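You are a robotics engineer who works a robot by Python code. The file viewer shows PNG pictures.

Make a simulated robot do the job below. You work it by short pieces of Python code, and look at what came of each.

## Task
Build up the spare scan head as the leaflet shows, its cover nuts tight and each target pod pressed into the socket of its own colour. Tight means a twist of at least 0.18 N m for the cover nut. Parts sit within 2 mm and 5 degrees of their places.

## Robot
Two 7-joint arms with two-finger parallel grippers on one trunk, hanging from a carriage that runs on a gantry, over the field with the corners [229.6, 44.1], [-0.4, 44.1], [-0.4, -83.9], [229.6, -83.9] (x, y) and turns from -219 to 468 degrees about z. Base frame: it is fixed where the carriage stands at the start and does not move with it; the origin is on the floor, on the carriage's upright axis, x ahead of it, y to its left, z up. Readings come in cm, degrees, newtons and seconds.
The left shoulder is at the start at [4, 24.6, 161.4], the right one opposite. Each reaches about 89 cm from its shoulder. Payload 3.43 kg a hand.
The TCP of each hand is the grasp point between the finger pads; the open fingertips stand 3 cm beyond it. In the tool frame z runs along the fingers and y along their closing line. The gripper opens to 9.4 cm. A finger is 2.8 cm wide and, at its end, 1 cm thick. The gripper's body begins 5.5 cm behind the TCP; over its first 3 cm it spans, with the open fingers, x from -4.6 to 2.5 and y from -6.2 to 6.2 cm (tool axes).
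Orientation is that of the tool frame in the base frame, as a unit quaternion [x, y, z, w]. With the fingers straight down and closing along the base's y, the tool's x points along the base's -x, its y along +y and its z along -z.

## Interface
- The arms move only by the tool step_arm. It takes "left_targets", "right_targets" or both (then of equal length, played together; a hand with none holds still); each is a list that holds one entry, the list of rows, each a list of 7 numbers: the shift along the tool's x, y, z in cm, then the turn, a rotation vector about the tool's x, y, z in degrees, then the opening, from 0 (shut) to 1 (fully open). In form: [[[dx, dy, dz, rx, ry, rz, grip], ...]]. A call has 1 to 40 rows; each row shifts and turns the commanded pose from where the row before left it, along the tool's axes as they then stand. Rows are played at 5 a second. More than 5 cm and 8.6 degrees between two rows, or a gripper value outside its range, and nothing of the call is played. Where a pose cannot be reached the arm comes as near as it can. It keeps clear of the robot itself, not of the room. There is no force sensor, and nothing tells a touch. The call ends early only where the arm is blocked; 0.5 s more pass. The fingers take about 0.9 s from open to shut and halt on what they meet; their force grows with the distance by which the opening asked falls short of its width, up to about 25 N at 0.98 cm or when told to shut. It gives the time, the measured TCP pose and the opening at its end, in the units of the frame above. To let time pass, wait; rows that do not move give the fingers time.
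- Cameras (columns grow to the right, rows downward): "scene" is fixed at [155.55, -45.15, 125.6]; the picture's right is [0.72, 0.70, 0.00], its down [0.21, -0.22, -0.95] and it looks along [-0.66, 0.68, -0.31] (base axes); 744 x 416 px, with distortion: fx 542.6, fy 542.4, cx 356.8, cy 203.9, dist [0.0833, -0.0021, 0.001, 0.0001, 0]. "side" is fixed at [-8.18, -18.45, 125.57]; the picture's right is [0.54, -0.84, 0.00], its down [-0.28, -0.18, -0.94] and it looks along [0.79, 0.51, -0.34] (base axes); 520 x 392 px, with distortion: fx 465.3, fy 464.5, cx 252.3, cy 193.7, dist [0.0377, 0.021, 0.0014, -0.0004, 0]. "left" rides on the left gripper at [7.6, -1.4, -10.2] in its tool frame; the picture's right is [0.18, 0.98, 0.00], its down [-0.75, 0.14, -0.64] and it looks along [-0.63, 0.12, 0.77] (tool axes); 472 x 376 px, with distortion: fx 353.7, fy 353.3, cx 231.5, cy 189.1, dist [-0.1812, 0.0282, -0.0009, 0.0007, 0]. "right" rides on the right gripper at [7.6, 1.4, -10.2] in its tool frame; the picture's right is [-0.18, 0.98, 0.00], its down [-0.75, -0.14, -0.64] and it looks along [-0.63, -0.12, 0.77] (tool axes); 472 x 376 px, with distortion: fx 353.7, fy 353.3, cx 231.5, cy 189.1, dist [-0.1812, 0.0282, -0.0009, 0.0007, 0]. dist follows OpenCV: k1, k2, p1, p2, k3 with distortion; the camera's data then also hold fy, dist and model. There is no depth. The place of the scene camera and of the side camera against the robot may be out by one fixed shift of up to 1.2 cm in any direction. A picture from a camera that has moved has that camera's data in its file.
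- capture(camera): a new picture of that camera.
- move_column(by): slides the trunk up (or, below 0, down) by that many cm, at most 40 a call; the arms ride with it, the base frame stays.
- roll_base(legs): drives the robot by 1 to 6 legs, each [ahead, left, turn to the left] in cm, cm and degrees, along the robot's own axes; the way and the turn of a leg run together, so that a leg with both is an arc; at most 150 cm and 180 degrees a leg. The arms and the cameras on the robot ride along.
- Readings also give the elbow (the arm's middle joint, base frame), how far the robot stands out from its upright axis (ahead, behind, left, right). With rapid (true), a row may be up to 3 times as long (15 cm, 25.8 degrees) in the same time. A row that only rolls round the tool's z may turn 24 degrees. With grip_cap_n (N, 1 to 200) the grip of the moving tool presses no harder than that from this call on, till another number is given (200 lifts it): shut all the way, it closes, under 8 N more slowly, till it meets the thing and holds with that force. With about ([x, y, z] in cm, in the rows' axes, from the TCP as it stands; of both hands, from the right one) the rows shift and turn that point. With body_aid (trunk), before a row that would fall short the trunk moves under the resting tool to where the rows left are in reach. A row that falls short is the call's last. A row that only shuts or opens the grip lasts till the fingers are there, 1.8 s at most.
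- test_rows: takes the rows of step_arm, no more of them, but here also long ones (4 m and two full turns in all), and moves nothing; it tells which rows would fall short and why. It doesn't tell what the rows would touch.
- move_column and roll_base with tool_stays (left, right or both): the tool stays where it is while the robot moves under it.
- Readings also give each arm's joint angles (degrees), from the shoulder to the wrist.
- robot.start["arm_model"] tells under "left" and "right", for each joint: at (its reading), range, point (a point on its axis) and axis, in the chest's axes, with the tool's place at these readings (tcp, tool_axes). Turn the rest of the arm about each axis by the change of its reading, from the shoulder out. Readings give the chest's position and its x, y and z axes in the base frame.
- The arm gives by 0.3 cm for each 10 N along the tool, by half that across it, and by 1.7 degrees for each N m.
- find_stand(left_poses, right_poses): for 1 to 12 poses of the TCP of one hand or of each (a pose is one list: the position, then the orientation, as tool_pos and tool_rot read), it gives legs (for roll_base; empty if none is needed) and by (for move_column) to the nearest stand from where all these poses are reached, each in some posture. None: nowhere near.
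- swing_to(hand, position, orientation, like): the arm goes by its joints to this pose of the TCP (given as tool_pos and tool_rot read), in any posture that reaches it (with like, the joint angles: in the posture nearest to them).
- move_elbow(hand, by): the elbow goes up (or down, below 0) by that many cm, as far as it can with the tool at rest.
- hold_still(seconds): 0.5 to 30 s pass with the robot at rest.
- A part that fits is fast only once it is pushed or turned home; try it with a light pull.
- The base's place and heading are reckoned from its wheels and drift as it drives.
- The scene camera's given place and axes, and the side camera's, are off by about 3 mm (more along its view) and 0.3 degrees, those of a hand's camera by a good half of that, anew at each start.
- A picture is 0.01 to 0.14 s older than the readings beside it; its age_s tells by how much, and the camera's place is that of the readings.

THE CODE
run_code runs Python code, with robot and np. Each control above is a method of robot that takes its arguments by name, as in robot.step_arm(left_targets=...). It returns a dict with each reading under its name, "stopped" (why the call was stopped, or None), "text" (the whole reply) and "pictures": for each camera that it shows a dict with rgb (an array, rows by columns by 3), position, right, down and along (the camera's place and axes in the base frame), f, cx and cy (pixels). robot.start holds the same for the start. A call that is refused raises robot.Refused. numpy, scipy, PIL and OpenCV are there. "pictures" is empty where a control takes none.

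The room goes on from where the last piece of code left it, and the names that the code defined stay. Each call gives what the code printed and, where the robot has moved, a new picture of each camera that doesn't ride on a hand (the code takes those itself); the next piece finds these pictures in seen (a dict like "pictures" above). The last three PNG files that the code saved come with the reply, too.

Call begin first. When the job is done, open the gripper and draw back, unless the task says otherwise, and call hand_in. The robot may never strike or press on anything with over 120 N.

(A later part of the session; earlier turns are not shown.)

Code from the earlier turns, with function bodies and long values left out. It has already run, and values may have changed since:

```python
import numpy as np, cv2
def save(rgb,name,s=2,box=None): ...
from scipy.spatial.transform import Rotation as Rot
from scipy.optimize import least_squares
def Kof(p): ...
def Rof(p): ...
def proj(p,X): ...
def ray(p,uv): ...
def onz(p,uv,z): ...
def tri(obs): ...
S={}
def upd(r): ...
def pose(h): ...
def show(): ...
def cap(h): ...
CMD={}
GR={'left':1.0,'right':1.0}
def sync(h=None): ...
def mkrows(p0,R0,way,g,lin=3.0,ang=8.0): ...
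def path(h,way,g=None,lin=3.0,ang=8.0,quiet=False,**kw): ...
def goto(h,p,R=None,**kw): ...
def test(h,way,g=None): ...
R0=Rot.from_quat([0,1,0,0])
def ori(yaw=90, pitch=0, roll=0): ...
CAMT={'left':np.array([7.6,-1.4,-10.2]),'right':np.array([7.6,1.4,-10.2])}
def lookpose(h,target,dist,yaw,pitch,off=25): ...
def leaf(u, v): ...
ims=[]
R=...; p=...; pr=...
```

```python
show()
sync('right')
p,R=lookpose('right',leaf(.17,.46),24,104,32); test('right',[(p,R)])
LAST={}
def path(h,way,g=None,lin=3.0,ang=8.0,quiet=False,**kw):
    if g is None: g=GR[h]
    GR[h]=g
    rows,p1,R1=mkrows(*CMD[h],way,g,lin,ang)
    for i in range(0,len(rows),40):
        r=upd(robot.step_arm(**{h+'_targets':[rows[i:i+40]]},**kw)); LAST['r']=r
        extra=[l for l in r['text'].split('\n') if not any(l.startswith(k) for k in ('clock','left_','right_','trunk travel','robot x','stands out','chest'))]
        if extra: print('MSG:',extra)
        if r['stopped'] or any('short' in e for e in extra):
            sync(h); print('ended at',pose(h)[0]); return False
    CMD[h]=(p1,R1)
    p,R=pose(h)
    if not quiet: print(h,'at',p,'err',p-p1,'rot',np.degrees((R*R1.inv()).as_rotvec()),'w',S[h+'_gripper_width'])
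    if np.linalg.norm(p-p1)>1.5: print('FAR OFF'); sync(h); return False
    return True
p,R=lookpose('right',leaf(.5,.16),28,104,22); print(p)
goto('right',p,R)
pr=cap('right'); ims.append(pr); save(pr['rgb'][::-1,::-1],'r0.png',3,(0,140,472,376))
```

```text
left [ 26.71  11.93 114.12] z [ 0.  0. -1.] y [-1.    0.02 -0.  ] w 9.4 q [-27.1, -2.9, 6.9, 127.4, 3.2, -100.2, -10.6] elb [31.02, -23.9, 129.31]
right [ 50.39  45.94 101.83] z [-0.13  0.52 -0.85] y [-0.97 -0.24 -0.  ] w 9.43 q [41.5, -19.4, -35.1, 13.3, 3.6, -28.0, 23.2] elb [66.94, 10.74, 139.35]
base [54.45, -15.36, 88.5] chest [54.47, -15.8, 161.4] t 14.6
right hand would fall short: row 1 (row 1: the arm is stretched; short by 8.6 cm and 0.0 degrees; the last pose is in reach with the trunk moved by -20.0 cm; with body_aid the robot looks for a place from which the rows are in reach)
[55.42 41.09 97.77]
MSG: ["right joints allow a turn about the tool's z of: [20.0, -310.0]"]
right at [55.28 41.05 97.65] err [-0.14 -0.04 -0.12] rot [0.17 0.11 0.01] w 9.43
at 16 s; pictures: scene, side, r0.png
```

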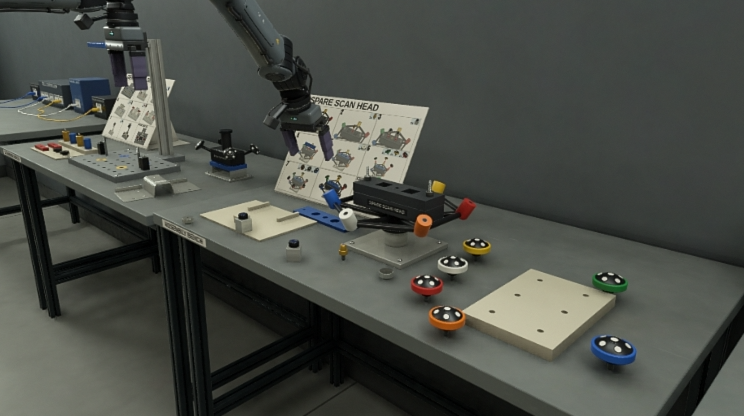

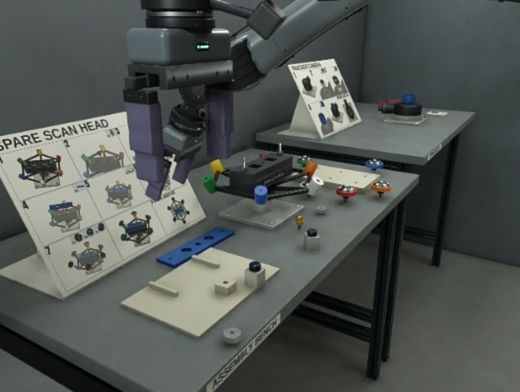

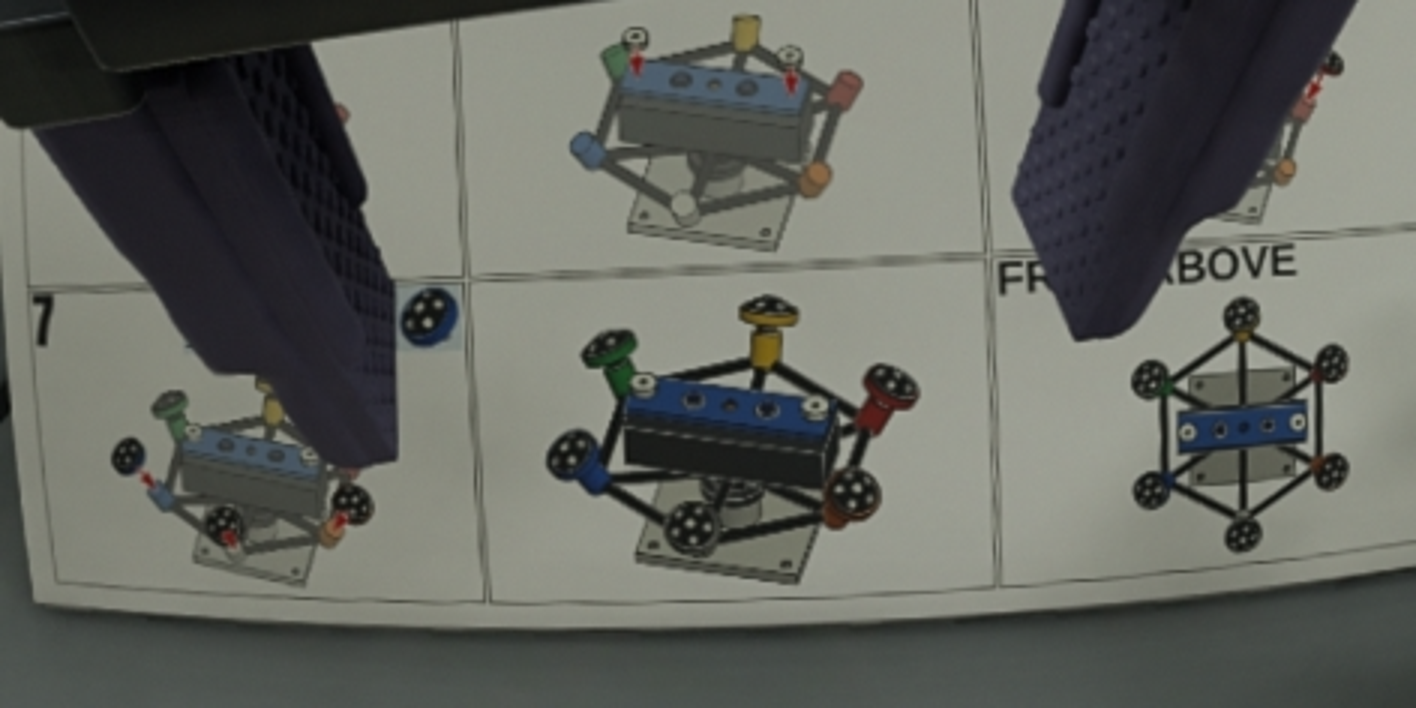

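```python
show(); print(LAST['r']['text'])
goto('right',[62,30,116],ori(90,0))
show()
```

```text
left [ 26.67  11.96 114.14] z [-0.  0. -1.] y [-1.    0.02  0.  ] w 9.4 q [-27.1, -2.9, 6.9, 127.4, 3.2, -100.2, -10.6] elb [31.02, -23.9, 129.31]
right [55.28 41.05 97.65] z [-0.09  0.37 -0.93] y [-0.97 -0.24  0.  ] w 9.43 q [31.1, -11.6, -32.6, 30.3, -0.5, -41.6, 20.1] elb [71.3, 6.66, 134.72]
base [54.45, -15.36, 88.6] chest [54.45, -15.79, 161.4] t 15.6
clock: 15.6
left_tool_pos: [26.67, 11.96, 114.14]
left_tool_rot: [-0.699, 0.715, 0.001, 0.0]
left_gripper_width: 9.4
left_joint angles: [-27.1, -2.9, 6.9, 127.4, 3.2, -100.2, -10.6]
left_elbow: [31.02, -23.9, 129.31]
right_tool_pos: [55.28, 41.05, 97.65]
right_tool_rot: [0.773, -0.604, -0.152, -0.118]
right_gripper_width: 9.43
right_joint angles: [31.1, -11.6, -32.6, 30.3, -0.5, -41.6, 20.1]
right_elbow: [71.3, 6.66, 134.72]
right joints allow a turn about the tool's z of: [20.0, -310.0]
trunk travel left (down, up): [-76.7, 1.4]
robot x, y, heading: [54.45, -15.36, 88.6]
stands out: [60.7, 15.2, 34.6, 31.4]
chest position: [54.45, -15.79, 161.4]
chest axes: [[0.0234, 0.9997, 0.0001], [-0.9997, 0.0234, 0.0002], [0.0002, -0.0001, 1.0]]
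MSG: ["right joints allow a turn about the tool's z of: [200.0, -10.0]"]
right at [ 62.14  30.   115.85] err [ 0.14  0.   -0.15] rot [-0.08  0.08  0.  ] w 9.43
left [ 26.69  11.95 114.13] z [-0.  0. -1.] y [-1.    0.02  0.  ] w 9.4 q [-27.1, -2.9, 6.9, 127.4, 3.2, -100.2, -10.6] elb [31.02, -23.9, 129.31]
right [ 62.14  30.   115.85] z [-0. -0. -1.] y [-1.  0.  0.] w 9.43 q [10.7, -5.9, -20.4, 92.5, -6.3, -104.7, 26.0] elb [74.75, -3.2, 128.74]
base [54.45, -15.36, 88.6] chest [54.46, -15.79, 161.39] t 17.6
at 18 s; pictures: scene, side
```

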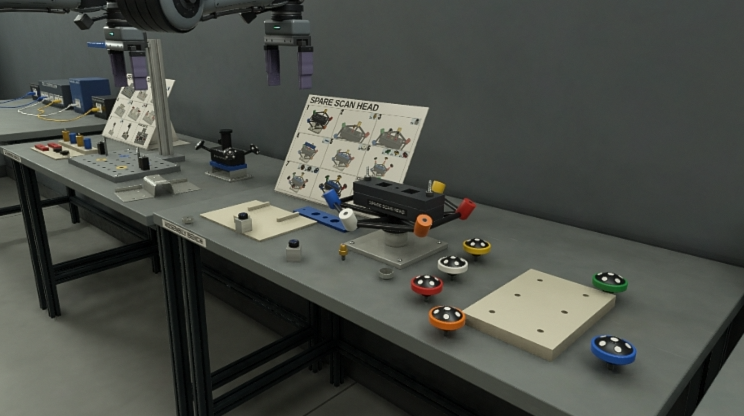

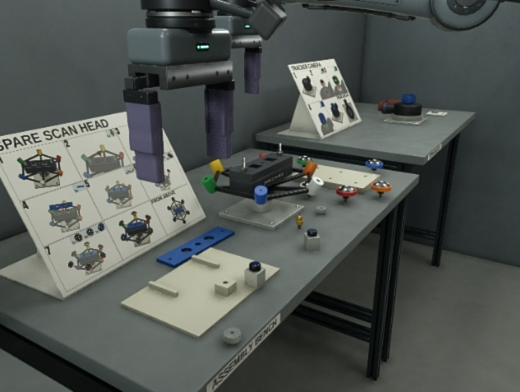

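```python
goto('right',[70,18,116],ori(100,0))
r=upd(robot.roll_base(legs=[[12,-11,1.4]])); sync(); show()
r=upd(robot.move_column(by=-14,tool_stays='both')); print(r['text']); sync(); show()
pr=cap('right'); save(pr['rgb'][::-1,::-1],'r0.png',2)
```

```text
MSG: ["right hand out of reach, approached as far as the arm can: row 5 (row 5: the arm would meet the robot's body; short by 2.4 cm and 2.0 degrees)", "right joints allow a turn about the tool's z of: [190.0, 0.0]"]
ended at [ 68.8   20.11 115.92]
left [ 37.51  23.01 114.08] z [ 0.  0. -1.] y [-1.  0.  0.] w 9.4 q [-27.1, -2.9, 6.9, 127.4, 3.2, -100.2, -10.6] elb [42.61, -12.82, 129.54]
right [ 79.13  32.52 115.89] z [-0.  0. -1.] y [-0.99 -0.16  0.  ] w 9.43 q [-8.3, -7.4, -7.5, 113.4, -27.9, -107.9, 23.6] elb [85.61, -2.01, 127.63]
base [65.92, -4.28, 89.8] chest [65.8, -4.09, 161.43] t 21.2
clock: 21.6
left_tool_pos: [37.54, 23.04, 114.09]
left_tool_rot: [-0.707, 0.707, 0.0, 0.0]
left_gripper_width: 9.4
left_joint angles: [-27.1, -2.9, 6.9, 127.4, 3.2, -100.2, -10.6]
left_elbow: [42.6, -12.52, 129.83]
right_tool_pos: [79.16, 32.55, 115.89]
right_tool_rot: [0.763, -0.646, -0.001, 0.0]
right_gripper_width: 9.43
right_joint angles: [-8.3, -7.4, -7.5, 113.4, -27.9, -107.9, 23.6]
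right_elbow: [85.61, -2.01, 127.63]
right hand out of reach, approached as far as the arm can: row 1
trunk travel left (down, up): [-76.6, 1.5]
robot x, y, heading: [65.96, -4.26, 89.9]
stands out: [41.8, 15.2, 34.6, 31.0]
chest position: [65.83, -4.07, 161.43]
chest axes: [[0.0009, 1.0, 0.0], [-1.0, 0.0009, 0.0], [0.0, 0.0, 1.0]]
left [ 37.54  23.04 114.09] z [ 0.  0. -1.] y [-1.  0.  0.] w 9.4 q [-27.1, -2.9, 6.9, 127.4, 3.2, -100.2, -10.6] elb [42.6, -12.52, 129.83]
right [ 79.16  32.55 115.89] z [-0.  0. -1.] y [-0.99 -0.16  0.  ] w 9.43 q [-8.3, -7.4, -7.5, 113.4, -27.9, -107.9, 23.6] elb [85.61, -2.01, 127.63]
base [65.96, -4.26, 89.9] chest [65.83, -4.07, 161.43] t 21.6
at 22 s; pictures: scene, side, r0.png
```

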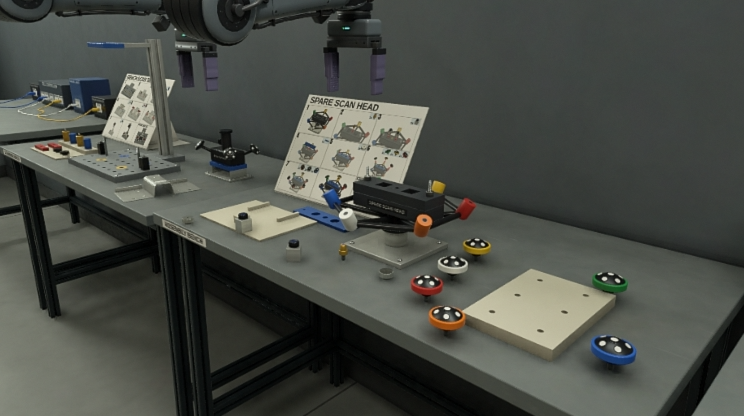

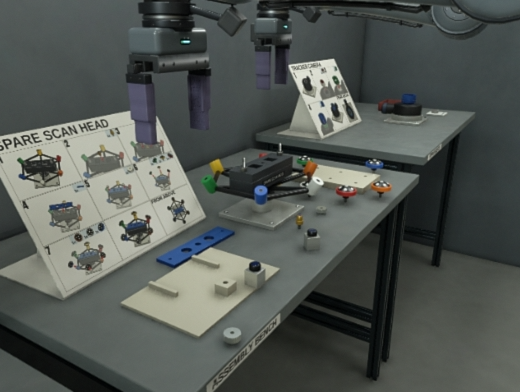

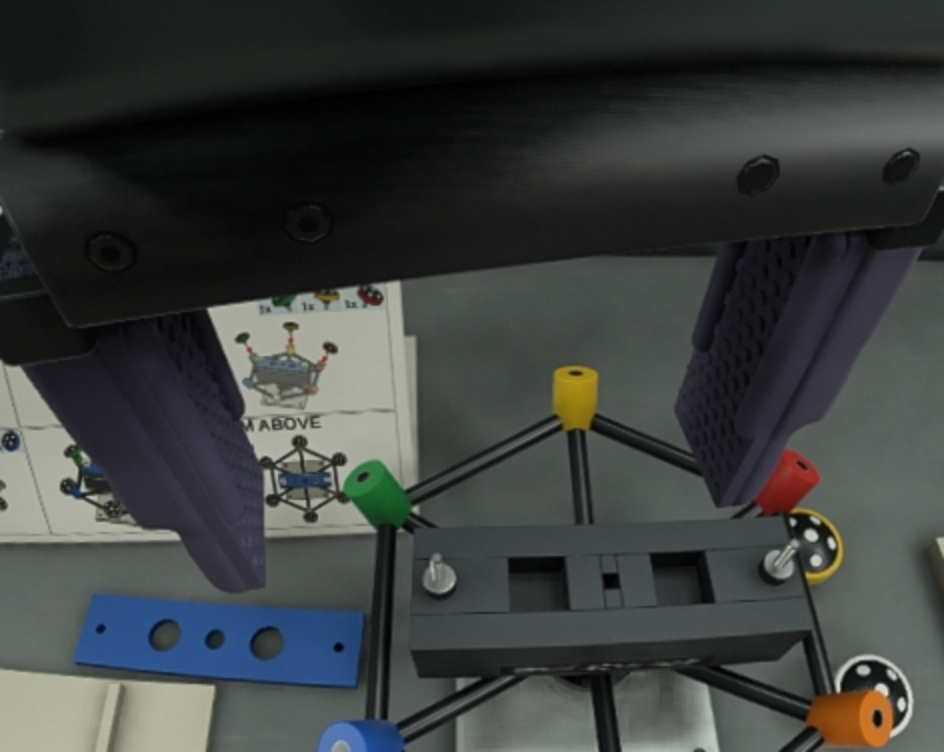

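```python
PICS=[]
def snap(h='right',tag=''):
    p=cap(h); p=dict(p); p['h']=h; p['tcp']=pose(h); p['tag']=tag; p['id']=len(PICS); p['w']=S[h+'_gripper_width']; PICS.append(p); return p
def view(p,name,s=2,box=None):
    save(p['rgb'],name,s,box)
def path(h,way,g=None,lin=3.0,ang=8.0,quiet=False,**kw):
    if g is None: g=GR[h]
    GR[h]=g
    rows,p1,R1=mkrows(*CMD[h],way,g,lin,ang)
    for i in range(0,len(rows),40):
        r=upd(robot.step_arm(**{h+'_targets':[rows[i:i+40]]},**kw)); LAST['r']=r
        extra=[l for l in r['text'].split('\n') if not any(l.startswith(k) for k in ('clock','left_','right_','trunk travel','robot x','stands out','chest')) and 'joints allow' not in l]
        if extra: print('MSG:',extra)
        if r['stopped'] or any(('short' in e or 'out of reach' in e) for e in extra):
            sync(h); print('ended at',pose(h)[0]); return False
    CMD[h]=(p1,R1)
    p,R=pose(h)
    if not quiet: print(h,'at',p,'err',p-p1,'rot',np.degrees((R*R1.inv()).as_rotvec()),'w',S[h+'_gripper_width'])
    if np.linalg.norm(p-p1)>1.5: print('FAR OFF'); sync(h); return False
    return True
goto('right',[84,38,107],ori(90,0)); view(snap(),'r0.png')
goto('right',[104,34,105],ori(90,0)); view(snap(),'r1.png')
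goto('right',[120,36,105],ori(90,0)); view(snap(),'r2.png')
show()
```

```text
right at [ 84.25  38.06 106.82] err [ 0.25  0.06 -0.18] rot [0.08 0.08 0.16] w 9.43
right at [104.    34.02 104.87] err [ 0.    0.02 -0.13] rot [0.24 0.24 0.16] w 9.43
right at [120.09  35.96 105.01] err [ 0.09 -0.04  0.01] rot [0.16 0.16 0.16] w 9.43
left [ 37.53  23.04 114.09] z [ 0.  0. -1.] y [-1.  0.  0.] w 9.4 q [-27.1, -2.9, 6.9, 127.4, 3.2, -100.2, -10.6] elb [42.6, -12.52, 129.83]
right [120.09  35.96 105.01] z [-0.  0. -1.] y [-1. -0.  0.] w 9.43 q [9.9, 12.3, 41.6, 70.7, -35.0, -85.4, -8.2] elb [99.77, 8.02, 129.44]
base [65.97, -4.25, 89.9] chest [65.82, -4.06, 161.43] t 26.7
at 27 s; pictures: scene, side, r0.png, r1.png, r2.png
```

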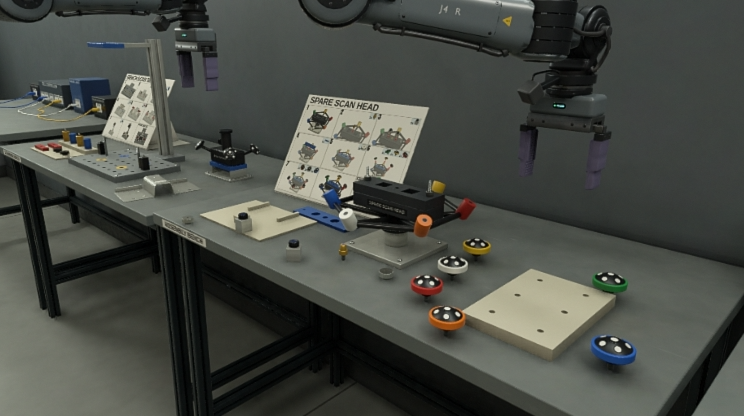

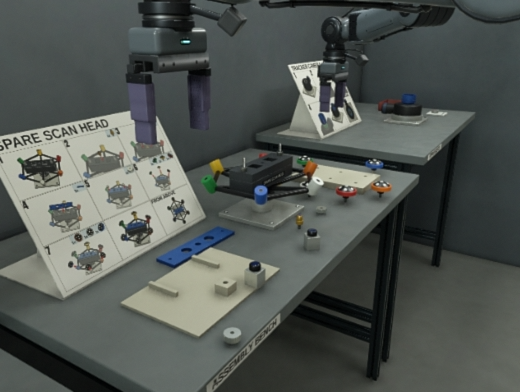

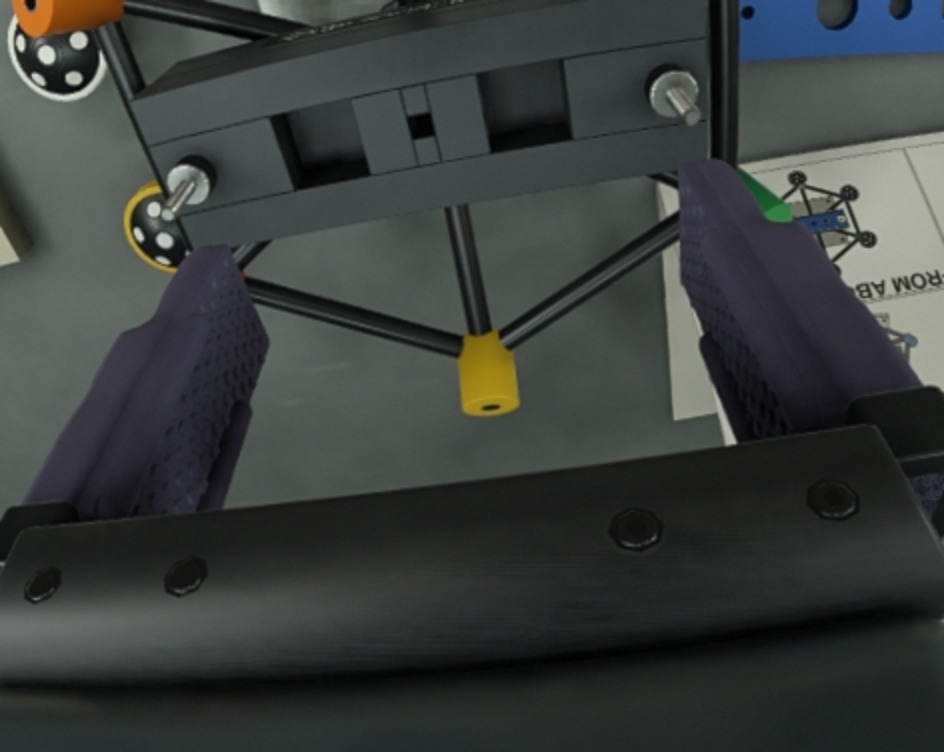

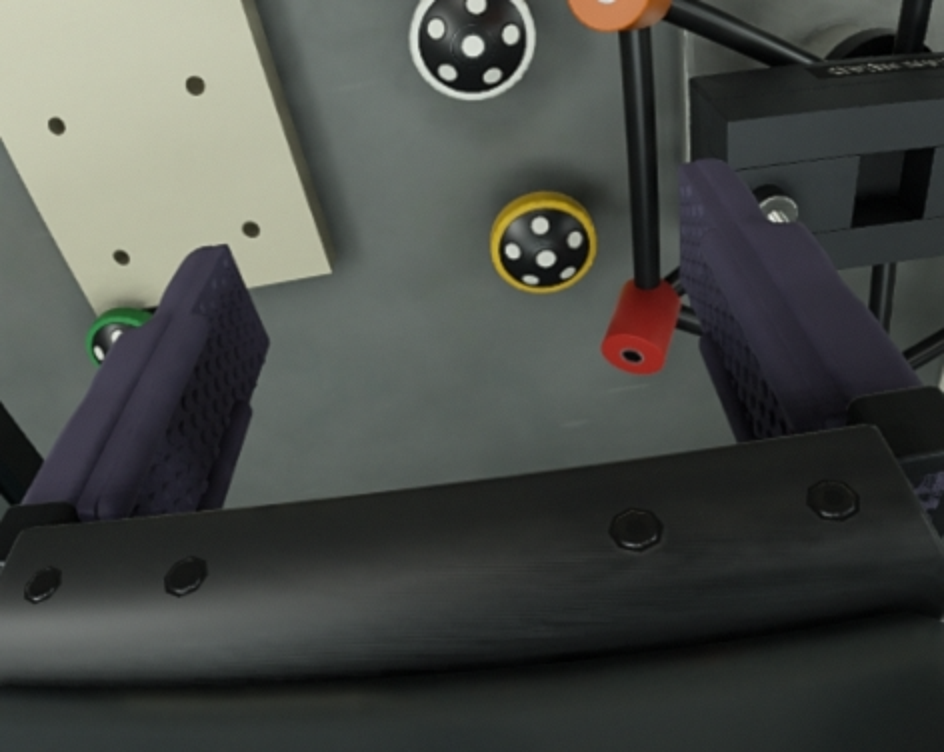

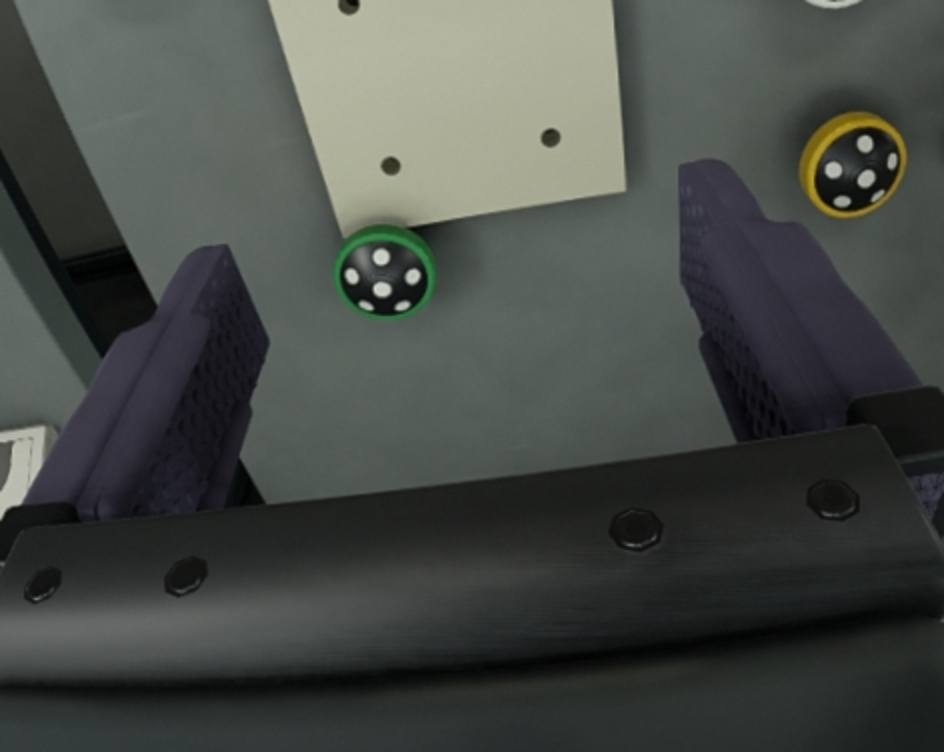

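```python
p1,p2=PICS[1],PICS[2]
print(tri([(p1,(251/2,229/2)),(p2,(550/2,137/2))]))
print(tri([(p1,(121/2,257/2)),(p2,(390/2,166/2))]))
print(tri([(p1,(56/2,125/2)),(p2,(348/2,4/2))]))
RC=np.array([119,34,82.])
cand=[(26,90,0),(26,120,0),(26,60,0),(22,90,-10),(24,150,-5),(24,30,-5),(30,90,15),(21,100,0)]
for d,y,pt in cand:
    p,R=lookpose('right',RC,d,y,pt,off=24); print(d,y,pt,p)
```

```text
(array([116.71,  41.65,  81.68]), [[-0.4, -1.2], [0.4, 1.4]])
(array([124.77,  41.67,  81.69]), [[-0.4, -1.0], [0.4, 1.2]])
(array([124.76,  33.61,  81.72]), [[-0.5, -0.9], [0.4, 1.1]])
26 90 0 [118.45  31.21  95.55]
26 120 0 [119.93  31.31  95.55]
26 60 0 [117.13  31.85  95.55]
22 90 -10 [118.75  34.54  91.96]
24 150 -5 [119.64  33.17  93.85]
24 30 -5 [117.97  33.86  93.85]
30 90 15 [118.16  25.3   97.48]
21 100 0 [118.97  33.19  90.98]
at 27 s; pictures: none, as the robot has not moved
```

```python
RC=np.array([120.7,33.6,81.7])
cal=[]
cand=[(28,90,0,24,0),(28,60,0,24,0),(27,30,-8,24,0),(27,75,-15,22,0),(26,110,-15,26,0),(27,140,-8,24,0),(27,170,-5,24,0),(29,125,10,24,0),(32,90,15,24,0),(25,95,-5,30,0),(36,90,0,28,0),(25,90,0,18,0)]
for d,y,pt,off,_ in cand:
    p,R=lookpose('right',RC,d,y,pt,off=off)
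    p[2]=max(p[2],94.5)
    ok=goto('right',p,R,lin=3,ang=7)
    robot.hold_still(seconds=0.5) if False else None
    r=upd(robot.hold_still(seconds=0.5))
    cal.append(snap('right','cal'))
def mosaic(ps,name,n=4,s=0.75,rows=260):
    ims=[p['rgb'][:rows] for p in ps]
    while len(ims)%n: ims.append(np.zeros_like(ims[0]))
    M=np.vstack([np.hstack(ims[i:i+n]) for i in range(0,len(ims),n)]); save(M,name,s)
mosaic(cal,'m.png',3,1)
```

```text
right at [120.22  29.93  97.04] err [ 0.21 -0.08 -0.04] rot [ 0.24 -0.08  0.16] w 9.43
right at [118.4   30.63  97.03] err [ 0.1  -0.2  -0.05] rot [0. 0. 0.] w 9.43
right at [119.4   33.44  96.33] err [ 0.01 -0.12 -0.14] rot [-0.19 -0.09  0.23] w 9.43
right at [120.78  35.22  96.6 ] err [ 0.12 -0.02 -0.03] rot [-0.06  0.15 -0.1 ] w 9.43
right at [120.06  33.22  95.34] err [-0.01 -0.07 -0.01] rot [-0.15 -0.19 -0.02] w 9.43
right at [121.24  32.24  96.54] err [ 0.06 -0.15  0.07] rot [-0.19  0.12 -0.37] w 9.43
right at [122.53  32.62  96.39] err [ 0.05 -0.04  0.  ] rot [0.1  0.16 0.24] w 9.43
right at [123.84  27.44  97.11] err [-0.11 -0.18  0.06] rot [ 0.05 -0.06 -0.14] w 9.43
right at [119.84  23.51  98.78] err [ 0.13 -0.15  0.04] rot [-0.05  0.04 -0.32] w 9.43
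right at [119.94  29.66  94.43] err [-0.18 -0.2  -0.07] rot [-0.04  0.2  -0.38] w 9.43
right at [118.82  24.58 103.31] err [-0.17 -0.01  0.02] rot [-0.16 -0.16 -0.16] w 9.43
right at [120.72  33.5   95.27] err [ 0.04 -0.11 -0.01] rot [0.   0.16 0.  ] w 9.43
at 52 s; pictures: scene, side, m.png
```

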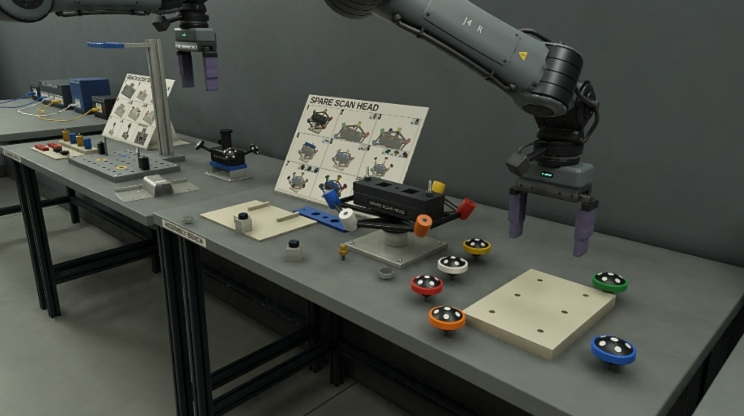

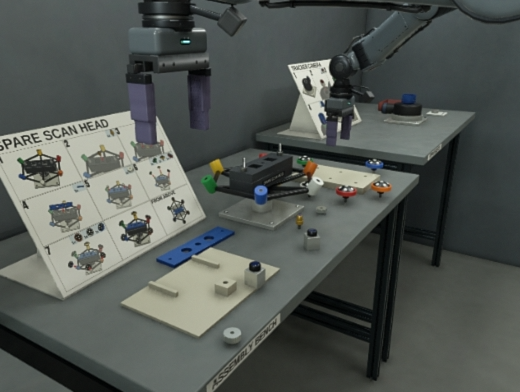

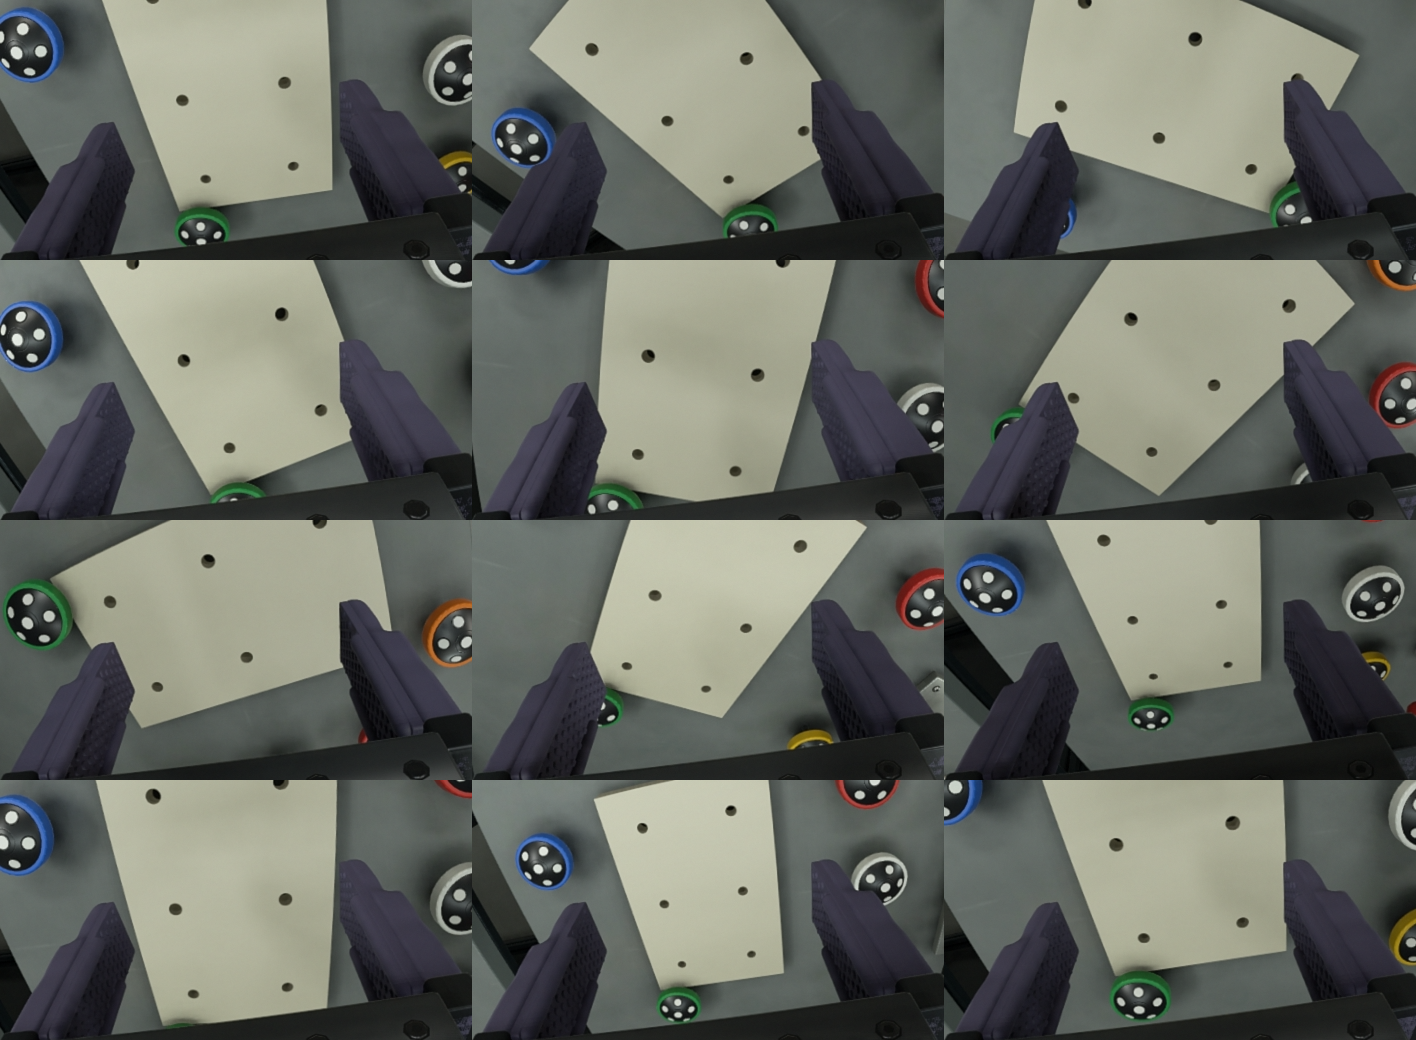

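```python
def gray(p): return p['rgb'].astype(float).mean(2)
def blob(p,uv,r=10,dark=True,img=None):
    g=gray(p) if img is None else img
    u,v=uv
    for it in range(3):
        x0,y0=int(round(u)),int(round(v))
        if x0-r<0 or y0-r<0 or x0+r>=g.shape[1] or y0+r>=g.shape[0]: return None
        w=g[y0-r:y0+r+1,x0-r:x0+r+1]
        yy,xx=np.mgrid[-r:r+1,-r:r+1]; rr=np.hypot(xx,yy)
        ring=w[(rr>r-1.5)&(rr<=r)]
        bg=np.median(ring)
        d=(bg-w) if dark else (w-bg)
        d[rr>r]=0
        if (d>25).sum()<6: return None
        lev=np.percentile(d[d>25],45)
        m=np.clip((d/lev-0.2)/0.6,0,1)
        u=x0+(m*xx).sum()/m.sum(); v=y0+(m*yy).sum()/m.sum()
    if ring.std()>7: return None
    return np.array([u,v]),m.sum()
H=np.array([[x,y,81.7] for x in(116.7,124.76) for y in (25.6,33.6,41.66)])
obs=[]
for p in cal+PICS[1:3]:
    for j,X in enumerate(H):
        uv=proj(p,X)[0]
        if not(0<uv[0]<472 and 0<uv[1]<250): continue
        b=blob(p,uv)
        if b is not None: obs.append((p,j,b[0]))
print(len(obs))
def corr(p,c):
    q=dict(p); R=Rof(p)
    q['position']=p['position']+R.T@c[:3]
    M=Rot.from_rotvec(np.radians(c[3:6])).as_matrix()@R
    q['right'],q['down'],q['along']=M
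    return q
def res(x):
    c=x[:6]; Hs=x[6:].reshape(-1,3)
    return np.concatenate([proj(corr(p,c),Hs[j])[0]-uv for p,j,uv in obs])
x0=np.r_[np.zeros(6),H.ravel()]
print('before',res(x0).std())
s=least_squares(res,x0,loss='soft_l1',f_scale=0.5)
print(s.x[:6].round(3),res(s.x).std()); print(s.x[6:].reshape(-1,3))
J=s.jac; print('sd',np.sqrt(np.diag(np.linalg.inv(J.T@J)))[:6]*res(s.x).std())
rr=res(s.x).reshape(-1,2)
for p in cal+PICS[1:3]:
    print(p['id'],[rr[i].round(1).tolist() for i,o in enumerate(obs) if o[0] is p])
for p in cal[:6]:
    t,R=p['tcp']; print(R.inv().apply(p['position']-t),R.inv().apply(p['along']).round(4).tolist())
```

```text
59
before 1.1210908421289039
[ 0.43  0.25  0.32 -0.76  0.71  0.07] 0.671442142078434
[[116.72  25.59  81.71]
 [116.74  33.61  81.63]
 [116.76  41.63  81.54]
 [124.62  25.55  82.  ]
 [124.73  33.58  81.71]
 [124.76  41.56  81.63]]
sd [0.08 0.12 0.17 0.33 0.16 0.15]
3 [[0.1, -0.1], [0.3, 0.3], [0.1, 0.1], [0.1, 0.3]]
4 [[-2.2, 0.2], [-1.9, 0.3], [-1.8, 0.3], [-1.8, 0.4]]
5 [[1.7, -0.6], [0.3, -0.7], [1.4, -0.2], [1.5, 0.0]]
6 [[0.1, -0.3], [-0.1, -0.3], [0.1, -0.5], [-0.0, -0.6]]
7 [[-0.4, 1.1], [-0.4, 1.0], [-0.3, 0.9], [0.0, 0.6]]
8 [[0.3, 0.2], [0.1, 0.2], [0.2, -0.3], [0.4, 0.0]]
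9 [[0.2, 0.2], [0.3, -0.4], [0.4, -0.1], [1.0, -0.6]]
10 [[-0.6, 0.3], [-0.4, 0.5], [-0.1, 0.4], [-0.3, 0.5], [0.1, 0.1]]
11 [[-0.1, -0.5], [0.2, -0.1], [0.0, 0.1], [-0.3, -0.2], [-0.0, 0.1]]
12 [[-1.2, 0.1], [-0.9, 0.1], [-0.2, 0.3], [-0.7, 0.2], [-0.6, 0.0]]
13 [[-0.2, -1.3], [-0.1, -0.8], [-0.0, -0.5], [0.4, -0.9], [-0.1, -0.8], [-0.1, -0.5]]
14 [[0.4, -1.2], [0.7, -0.8], [0.5, -1.1], [0.6, -0.9]]
1 [[-0.2, 0.4], [-0.1, 0.2], [0.1, 0.4], [0.0, 0.0]]
2 [[0.1, 2.1], [0.2, 1.9]]
[  7.64   1.39 -10.2 ] [-0.6304, -0.1175, 0.7673]
[  7.54   1.55 -10.33] [-0.6295, -0.1188, 0.7679]
[  7.56   1.3  -10.21] [-0.6312, -0.1193, 0.7664]
[  7.61   1.29 -10.24] [-0.6306, -0.1182, 0.767]
[  7.71   1.28 -10.23] [-0.6302, -0.115, 0.7679]
[  7.75   1.37 -10.21] [-0.6326, -0.1185, 0.7653]
at 52 s; pictures: none, as the robot has not moved
```

```python
for p,(d,y,pt,off,_) in zip(cal,cand):
    q,R=lookpose('right',RC,d,y,pt,off=off); q[2]=max(q[2],94.5); p['cmd']=(q,R)
PICS[1]['cmd']=(np.array([104,34,105.]),ori(90,0)); PICS[2]['cmd']=(np.array([120,36,105.]),ori(90,0))
allp=cal+PICS[1:3]
tm=np.mean([p['tcp'][1].inv().apply(p['position']-p['tcp'][0]) for p in allp],0)
Rm=Rot.from_matrix([p['tcp'][1].inv().as_matrix()@Rof(p).T for p in allp]).mean()
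print(tm,Rm.as_matrix().T.round(4))
def withpose(p,t,R,tm=tm,Rm=Rm):
    q=dict(p); q['position']=t+R.apply(tm); q['right'],q['down'],q['along']=(R*Rm).as_matrix().T; return q
def avgpose(a,b,w=0.5): return a[0]*(1-w)+b[0]*w, a[1]*Rot.from_rotvec((a[1].inv()*b[1]).as_rotvec()*w)
def picpose(p):
    R=Rot.from_matrix(Rof(p).T)*Rm.inv(); return p['position']-R.apply(tm),R
for name,f in [('pic',lambda p:picpose(p)),('tcp',lambda p:p['tcp']),('cmd',lambda p:p['cmd']),('pic+tcp',lambda p:avgpose(picpose(p),p['tcp'])),('all',lambda p:avgpose(avgpose(picpose(p),p['tcp']),p['cmd'],1/3))]:
    ob=[(withpose(p,*f(p)),j,uv) for p,j,uv in obs]
    def res(x):
        c=x[:6]; Hs=x[6:].reshape(-1,3)
        return np.concatenate([proj(corr(p,c),Hs[j])[0]-uv for p,j,uv in ob])
    s=least_squares(res,x0); print(name,res(x0).std().round(2),res(s.x).std().round(2),s.x[:6].round(2),s.x[6:].reshape(-1,3).mean(0))
for p in allp:
    a=picpose(p); print(a[0]-p['cmd'][0],np.degrees((a[1]*p['cmd'][1].inv()).as_rotvec()),'|',p['tcp'][0]-p['cmd'][0],np.degrees((p['tcp'][1]*p['cmd'][1].inv()).as_rotvec()))
for i in range(3):
    r=robot.capture(camera='right'); print(r['pictures']['right']['position'],r['pictures']['right']['along'].tolist(),r['text'])
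    r=robot.hold_still(seconds=0.5); print(r['right_tool_pos'],r['right_tool_rot'])
```

```text
[  7.66   1.4  -10.22] [[-0.18  0.98 -0.  ]
 [-0.75 -0.14 -0.64]
 [-0.63 -0.12  0.77]]
pic 1.12 0.66 [ 0.47  0.21  0.33 -0.64  0.8   0.03] [120.72  33.59  81.76]
tcp 1.18 0.71 [ 0.35  0.07  0.22 -0.19  0.36  0.07] [120.61  33.6   81.91]
cmd 1.47 0.7 [ 0.18 -0.13  0.55  0.08  0.07  0.1 ] [120.64  33.71  81.87]
pic+tcp 1.0 0.52 [ 0.41  0.14  0.28 -0.42  0.59  0.05] [120.67  33.59  81.83]
all 1.02 0.43 [ 0.33  0.05  0.38 -0.26  0.42  0.07] [120.66  33.63  81.84]
[ 0.21 -0.06 -0.08] [0.13 0.07 0.13] | [ 0.2  -0.08 -0.05] [ 0.16 -0.    0.16]
[ 0.   -0.04  0.05] [-0.03 -0.06  0.2 ] | [ 0.07 -0.19 -0.05] [ 0.06 -0.1   0.26]
[ 0.16 -0.17 -0.15] [-0.13 -0.    0.15] | [ 0.02 -0.11 -0.13] [-0.11  0.05  0.22]
[0.17 0.04 0.06] [-0.08  0.15 -0.11] | [0.05 0.03 0.06] [-0.06  0.15 -0.1 ]
[ 0.08 -0.12 -0.  ] [-0.28 -0.   -0.16] | [-0.02 -0.08 -0.01] [-0.15 -0.2  -0.09]
[ 0.15 -0.15  0.1 ] [-0.08  0.05 -0.11] | [ 0.07 -0.14  0.08] [-0.24  0.03 -0.23]
[ 0.1  -0.17 -0.09] [0.14 0.17 0.05] | [-0.   -0.03  0.01] [0.11 0.16 0.01]
[ 0.06 -0.22  0.07] [ 0.02 -0.    0.07] | [-0.13 -0.19  0.04] [-0.04 -0.02  0.02]
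[ 0.06 -0.06  0.06] [-0.12  0.   -0.14] | [ 0.17 -0.05  0.13] [-0.05  0.02 -0.16]
[-0.07 -0.16  0.11] [ 0.11  0.25 -0.26] | [-0.   -0.09  0.03] [ 0.12  0.2  -0.47]
[-0.09  0.15  0.04] [-0.18 -0.1   0.07] | [-0.18  0.03  0.01] [-0.24 -0.08  0.  ]
[ 0.04 -0.08 -0.01] [ 0.13  0.08 -0.08] | [-0.01 -0.1   0.  ] [0.08 0.24 0.08]
[-0.17  0.16 -0.06] [0.22 0.23 0.1 ] | [ 0.    0.02 -0.13] [0.24 0.24 0.16]
[ 0.09 -0.08 -0.09] [0.12 0.23 0.08] | [ 0.09 -0.04  0.01] [0.16 0.16 0.16]
[119.32  25.85 105.47] [0.1179, 0.6325, -0.7656] taken
[120.68, 33.61, 95.2] [0.708, -0.707, -0.002, 0.001]
[119.31  25.84 105.47] [0.1178, 0.6324, -0.7656] taken
[120.68, 33.61, 95.21] [0.708, -0.707, -0.002, 0.001]
[119.31  25.85 105.47] [0.1178, 0.6324, -0.7656] taken
[120.68, 33.61, 95.21] [0.708, -0.707, -0.002, 0.001]
at 53 s; pictures: scene, side
```

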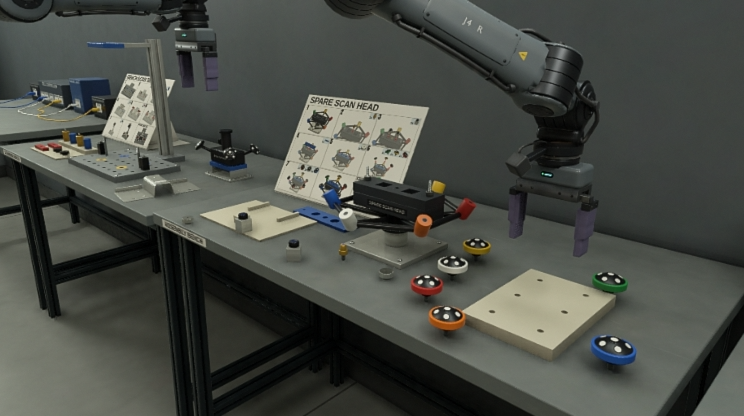

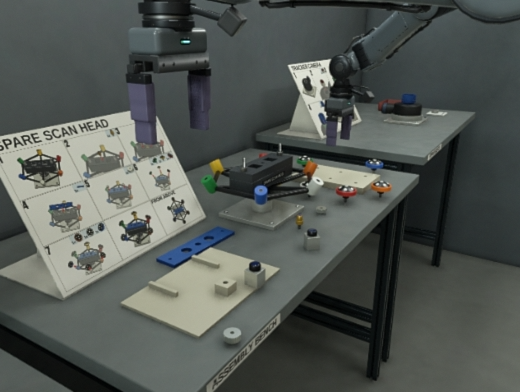

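```python
# nominal mounts
def nominal(h):
    s=1 if h=='right' else -1
    ps=[p for p in PICS if p['h']==h]
    t=np.array([7.6,1.4*s,-10.2])
    return t
MOUNT={'right':(tm.copy(),Rm)}
Ml=Rm.as_matrix().copy(); F=np.diag([1,-1,1.]); Ml=F@Ml@np.diag([-1,1,1.])
MOUNT['left']=(tm*np.array([1,-1,1]),Rot.from_matrix(Ml)); print(MOUNT['left'][1].as_matrix().T)
CC={'right':np.zeros(6),'left':np.zeros(6)}
def picpose(p):
    t,Rr=MOUNT[p['h']]
    R=Rot.from_matrix(Rof(p['raw'] if 'raw' in p else p).T)*Rr.inv(); return (p['raw'] if 'raw' in p else p)['position']-R.apply(t),R
def fuse(p,usecmd=True):
    if 'raw' not in p: p['raw']={k:p[k] for k in('position','right','down','along')}
    a=avgpose(picpose(p),p['tcp'])
    if usecmd and 'cmd' in p and np.linalg.norm(p['cmd'][0]-a[0])<0.45: a=avgpose(a,p['cmd'],1/3)
    p['fused']=a
    q=corr(withpose(p,*a,*MOUNT[p['h']]),CC[p['h']])
    for k in('position','right','down','along'): p[k]=q[k]
    return p
def snap(h='right',tag='',usecmd=True,wait=False):
    if wait: upd(robot.hold_still(seconds=0.5))
    p=dict(cap(h)); p['h']=h; p['tcp']=pose(h); p['cmd']=CMD[h]; p['tag']=tag; p['id']=len(PICS); p['w']=S[h+'_gripper_width']; p['q']=S[h+'_joint angles']; PICS.append(p); return fuse(p,usecmd)
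PICS[0]['cmd']=(np.array([84,38,107.]),ori(90,0))
for p in PICS: fuse(p)
cand2=[(24,90,-25,24,0),(27,100,-15,22,20),(27,80,-10,22,-20),(29,60,20,22,0),(27,10,-10,22,0),(27,-20,-10,22,0),(27,60,-10,22,0),(38,120,-10,22,0)]
cal2=[]
for d,y,pt,off,ro in cand2:
    R=ori(y,pt,ro); dd=Rot.from_euler('z',10.6,degrees=True).apply([-np.sin(np.radians(off)),0,np.cos(np.radians(off))])
    q=RC-d*R.apply(dd)-R.apply(CAMT['right']); q[2]=max(q[2],95.5)
    ok=goto('right',q,R,lin=3,ang=7)
    cal2.append(snap('right','cal',wait=True))
mosaic(cal2,'m.png',3,1)
```

```text
[[ 0.18  0.98  0.  ]
 [-0.75  0.14 -0.64]
 [-0.63  0.12  0.77]]
MSG: ['right hand out of reach, approached as far as the arm can: row 4 (row 4: the arm is stretched; short by 0.9 cm and 6.0 degrees)']
ended at [120.44  35.91  95.5 ]
MSG: ['right hand out of reach, approached as far as the arm can: row 1 (row 1: the arm is stretched; short by 1.4 cm and 6.0 degrees)']
ended at [120.43  35.8   95.74]
right at [115.37  34.57  95.49] err [ 0.08 -0.07 -0.19] rot [ 0.12 -0.05  0.32] w 9.43
right at [116.05  26.17  96.32] err [ 0.17 -0.28 -0.01] rot [ 0.05 -0.07  0.1 ] w 9.43
right at [120.88  33.92  96.52] err [-0.01 -0.18 -0.2 ] rot [0.3  0.17 0.22] w 9.43
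right at [121.25  33.81  96.71] err [ 0.14 -0.13 -0.01] rot [0.15 0.11 0.33] w 9.43
right at [120.45  33.98  96.56] err [ 0.01 -0.08 -0.16] rot [0.19 0.34 0.51] w 9.43
right at [120.78  31.02 107.34] err [ 0.16 -0.28 -0.12] rot [0.17 0.27 0.68] w 9.43
at 71 s; pictures: scene, side, m.png
```

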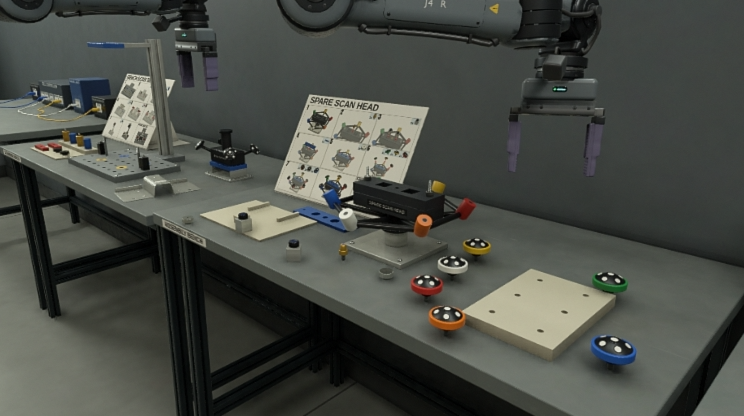

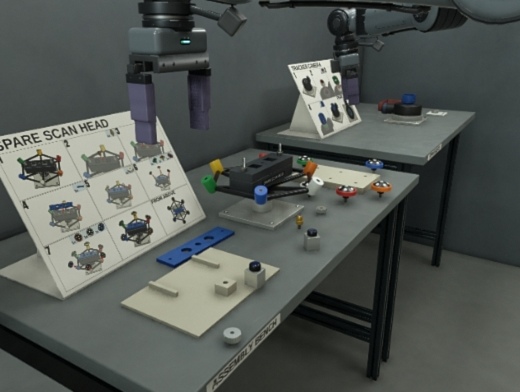

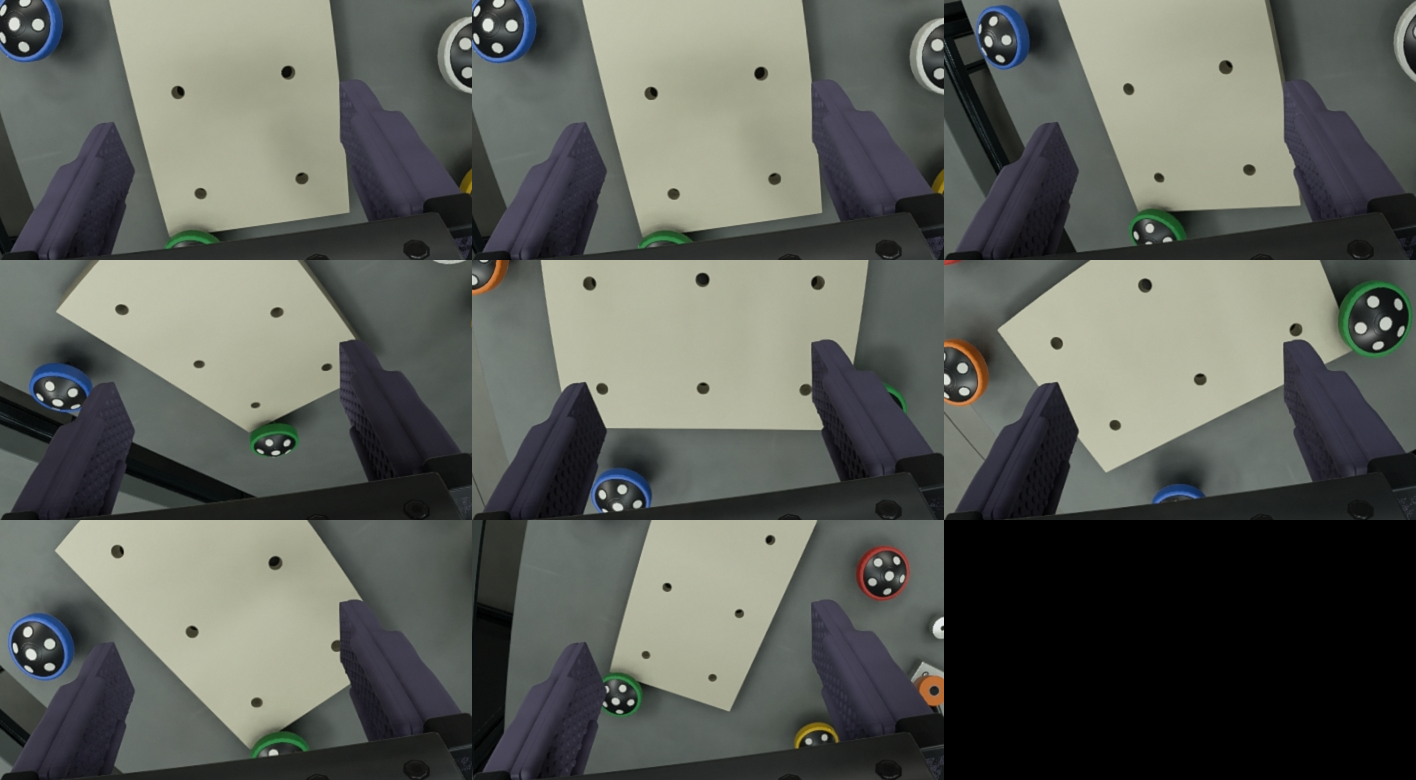

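```python
def getobs(ps,H,r=10):
    ob=[]
    for p in ps:
        for j,X in enumerate(H):
            uv=proj(p,X)[0]
            if not(0<uv[0]<472 and 0<uv[1]<250): continue
            b=blob(p,uv,r)
            if b is not None: ob.append((p,j,b[0]))
    return ob
for p in cal2: fuse(p,usecmd=False)
allp=cal+PICS[1:3]+cal2
obs=getobs(allp,H); print(len(obs))
def perturb(pose_,d):
    t,R=pose_; return t+d[:3], Rot.from_rotvec(np.radians(d[3:]))*R
def BA(obs,X0,h='right',c0=None,csd=(.2,.2,.25,.2,.2,.2),psd=(.045,.09),pix=0.15,fixc=False):
    ps=[];
    for p,_,_ in obs:
        if not any(p is q for q in ps): ps.append(p)
    idx=[[i for i,o in enumerate(obs) if o[0] is p] for p in ps]
    n=len(ps); X0=np.array(X0,float); c0=np.zeros(6) if c0 is None else c0
    UV=np.array([o[2] for o in obs]); JJ=np.array([o[1] for o in obs])
    def cams(x):
        return [corr(withpose(p,*perturb(p['fused'],x[6+6*k:12+6*k]),*MOUNT[h]),x[:6]) for k,p in enumerate(ps)]
    def res(x):
        X=x[6+6*n:].reshape(-1,3); out=np.zeros((len(obs),2))
        for k,q in enumerate(cams(x)): out[idx[k]]=(proj(q,X[JJ[idx[k]]])-UV[idx[k]])/pix
        d=x[6:6+6*n].reshape(n,6)/np.array([psd[0]]*3+[psd[1]]*3)
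        return np.r_[out.ravel(),d.ravel(),(x[:6]-c0)/(np.array(csd)*(1e-3 if fixc else 1)),(X-X0).ravel()/30]
    x0=np.r_[c0,np.zeros(6*n),X0.ravel()]
    s=least_squares(res,x0,loss='soft_l1',f_scale=2.0)
    cov=np.linalg.inv(s.jac.T@s.jac); sdv=np.sqrt(np.diag(cov))
    r=res(s.x); print('pix rms',r[:2*len(obs)].std()*pix,'pose rms',s.x[6:6+6*n].reshape(n,6).std(0).round(3))
    return dict(c=s.x[:6],csd=sdv[:6],X=s.x[6+6*n:].reshape(-1,3),Xsd=sdv[6+6*n:].reshape(-1,3),cams=cams(s.x),ps=ps,res=r[:2*len(obs)].reshape(-1,2)*pix)
B=BA(obs,H); print(B['c'].round(3),B['csd'].round(3)); print(B['X'],B['Xsd'][0])
```

```text
94
pix rms 0.03754358727301149 pose rms [0.03 0.02 0.03 0.04 0.03 0.02]
[ 0.17  0.04  0.13 -0.02  0.1  -0.  ] [0.04 0.05 0.08 0.08 0.09 0.11]
[[116.69  25.65  81.96]
 [116.68  33.61  81.95]
 [116.67  41.58  81.95]
 [124.65  25.66  81.98]
 [124.64  33.62  81.96]
 [124.63  41.58  81.96]] [0.03 0.03 0.06]
at 71 s; pictures: none, as the robot has not moved
```

```python
CC['right']=B['c'].copy()
for p in PICS: fuse(p,usecmd=p not in [] if False else not any(p is q for q in cal2))
def lookp(h,T,d,y,pt=0,ro=0,off=24,zmin=None):
    R=ori(y,pt,ro); s=1 if h=='right' else -1
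    dd=Rot.from_euler('z',s*10.6,degrees=True).apply([-np.sin(np.radians(off)),0,np.cos(np.radians(off))])
    q=np.array(T,float)-d*R.apply(dd)-R.apply(CAMT[h])
    if zmin: q[2]=max(q[2],zmin)
    return q,R
goto('right',[104,34,107],ori(90,0))
HC=np.array([85,37.5,94.])
hv=[]
for d,y,pt,off in [(24,100,0,24),(24,100,-18,24),(26,60,-8,24),(26,20,-8,24),(26,140,-5,24),(26,185,-5,24)]:
    q,R=lookp('right',HC,d,y,pt,0,off,zmin=103)
    ok=goto('right',q,R,lin=3,ang=7)
    hv.append(snap('right','head',wait=True,usecmd=ok))
mosaic(hv,'m.png',2,1.6)
```

```text
right at [104.09  33.77 106.77] err [ 0.09 -0.23 -0.23] rot [0.16 0.16 0.49] w 9.43
right at [ 84.87  34.97 105.81] err [-0.09 -0.5   0.08] rot [ 0.01 -0.16  0.14] w 9.43
right at [ 84.51  38.65 105.82] err [ 0.2  -0.48  0.05] rot [0.24 0.3  0.56] w 9.43
right at [ 84.22  36.61 107.82] err [ 0.13 -0.4   0.01] rot [ 0.03 -0.02  0.43] w 9.43
right at [ 84.08  37.22 107.87] err [ 0.09 -0.49  0.06] rot [0.1  0.17 0.08] w 9.43
right at [ 85.89  35.66 107.63] err [ 0.01 -0.39 -0.11] rot [0.09 0.34 0.69] w 9.43
right at [ 86.78  36.75 107.7 ] err [ 0.14 -0.35 -0.04] rot [0.09 0.64 0.17] w 9.43
at 88 s; pictures: scene, side, m.png
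```

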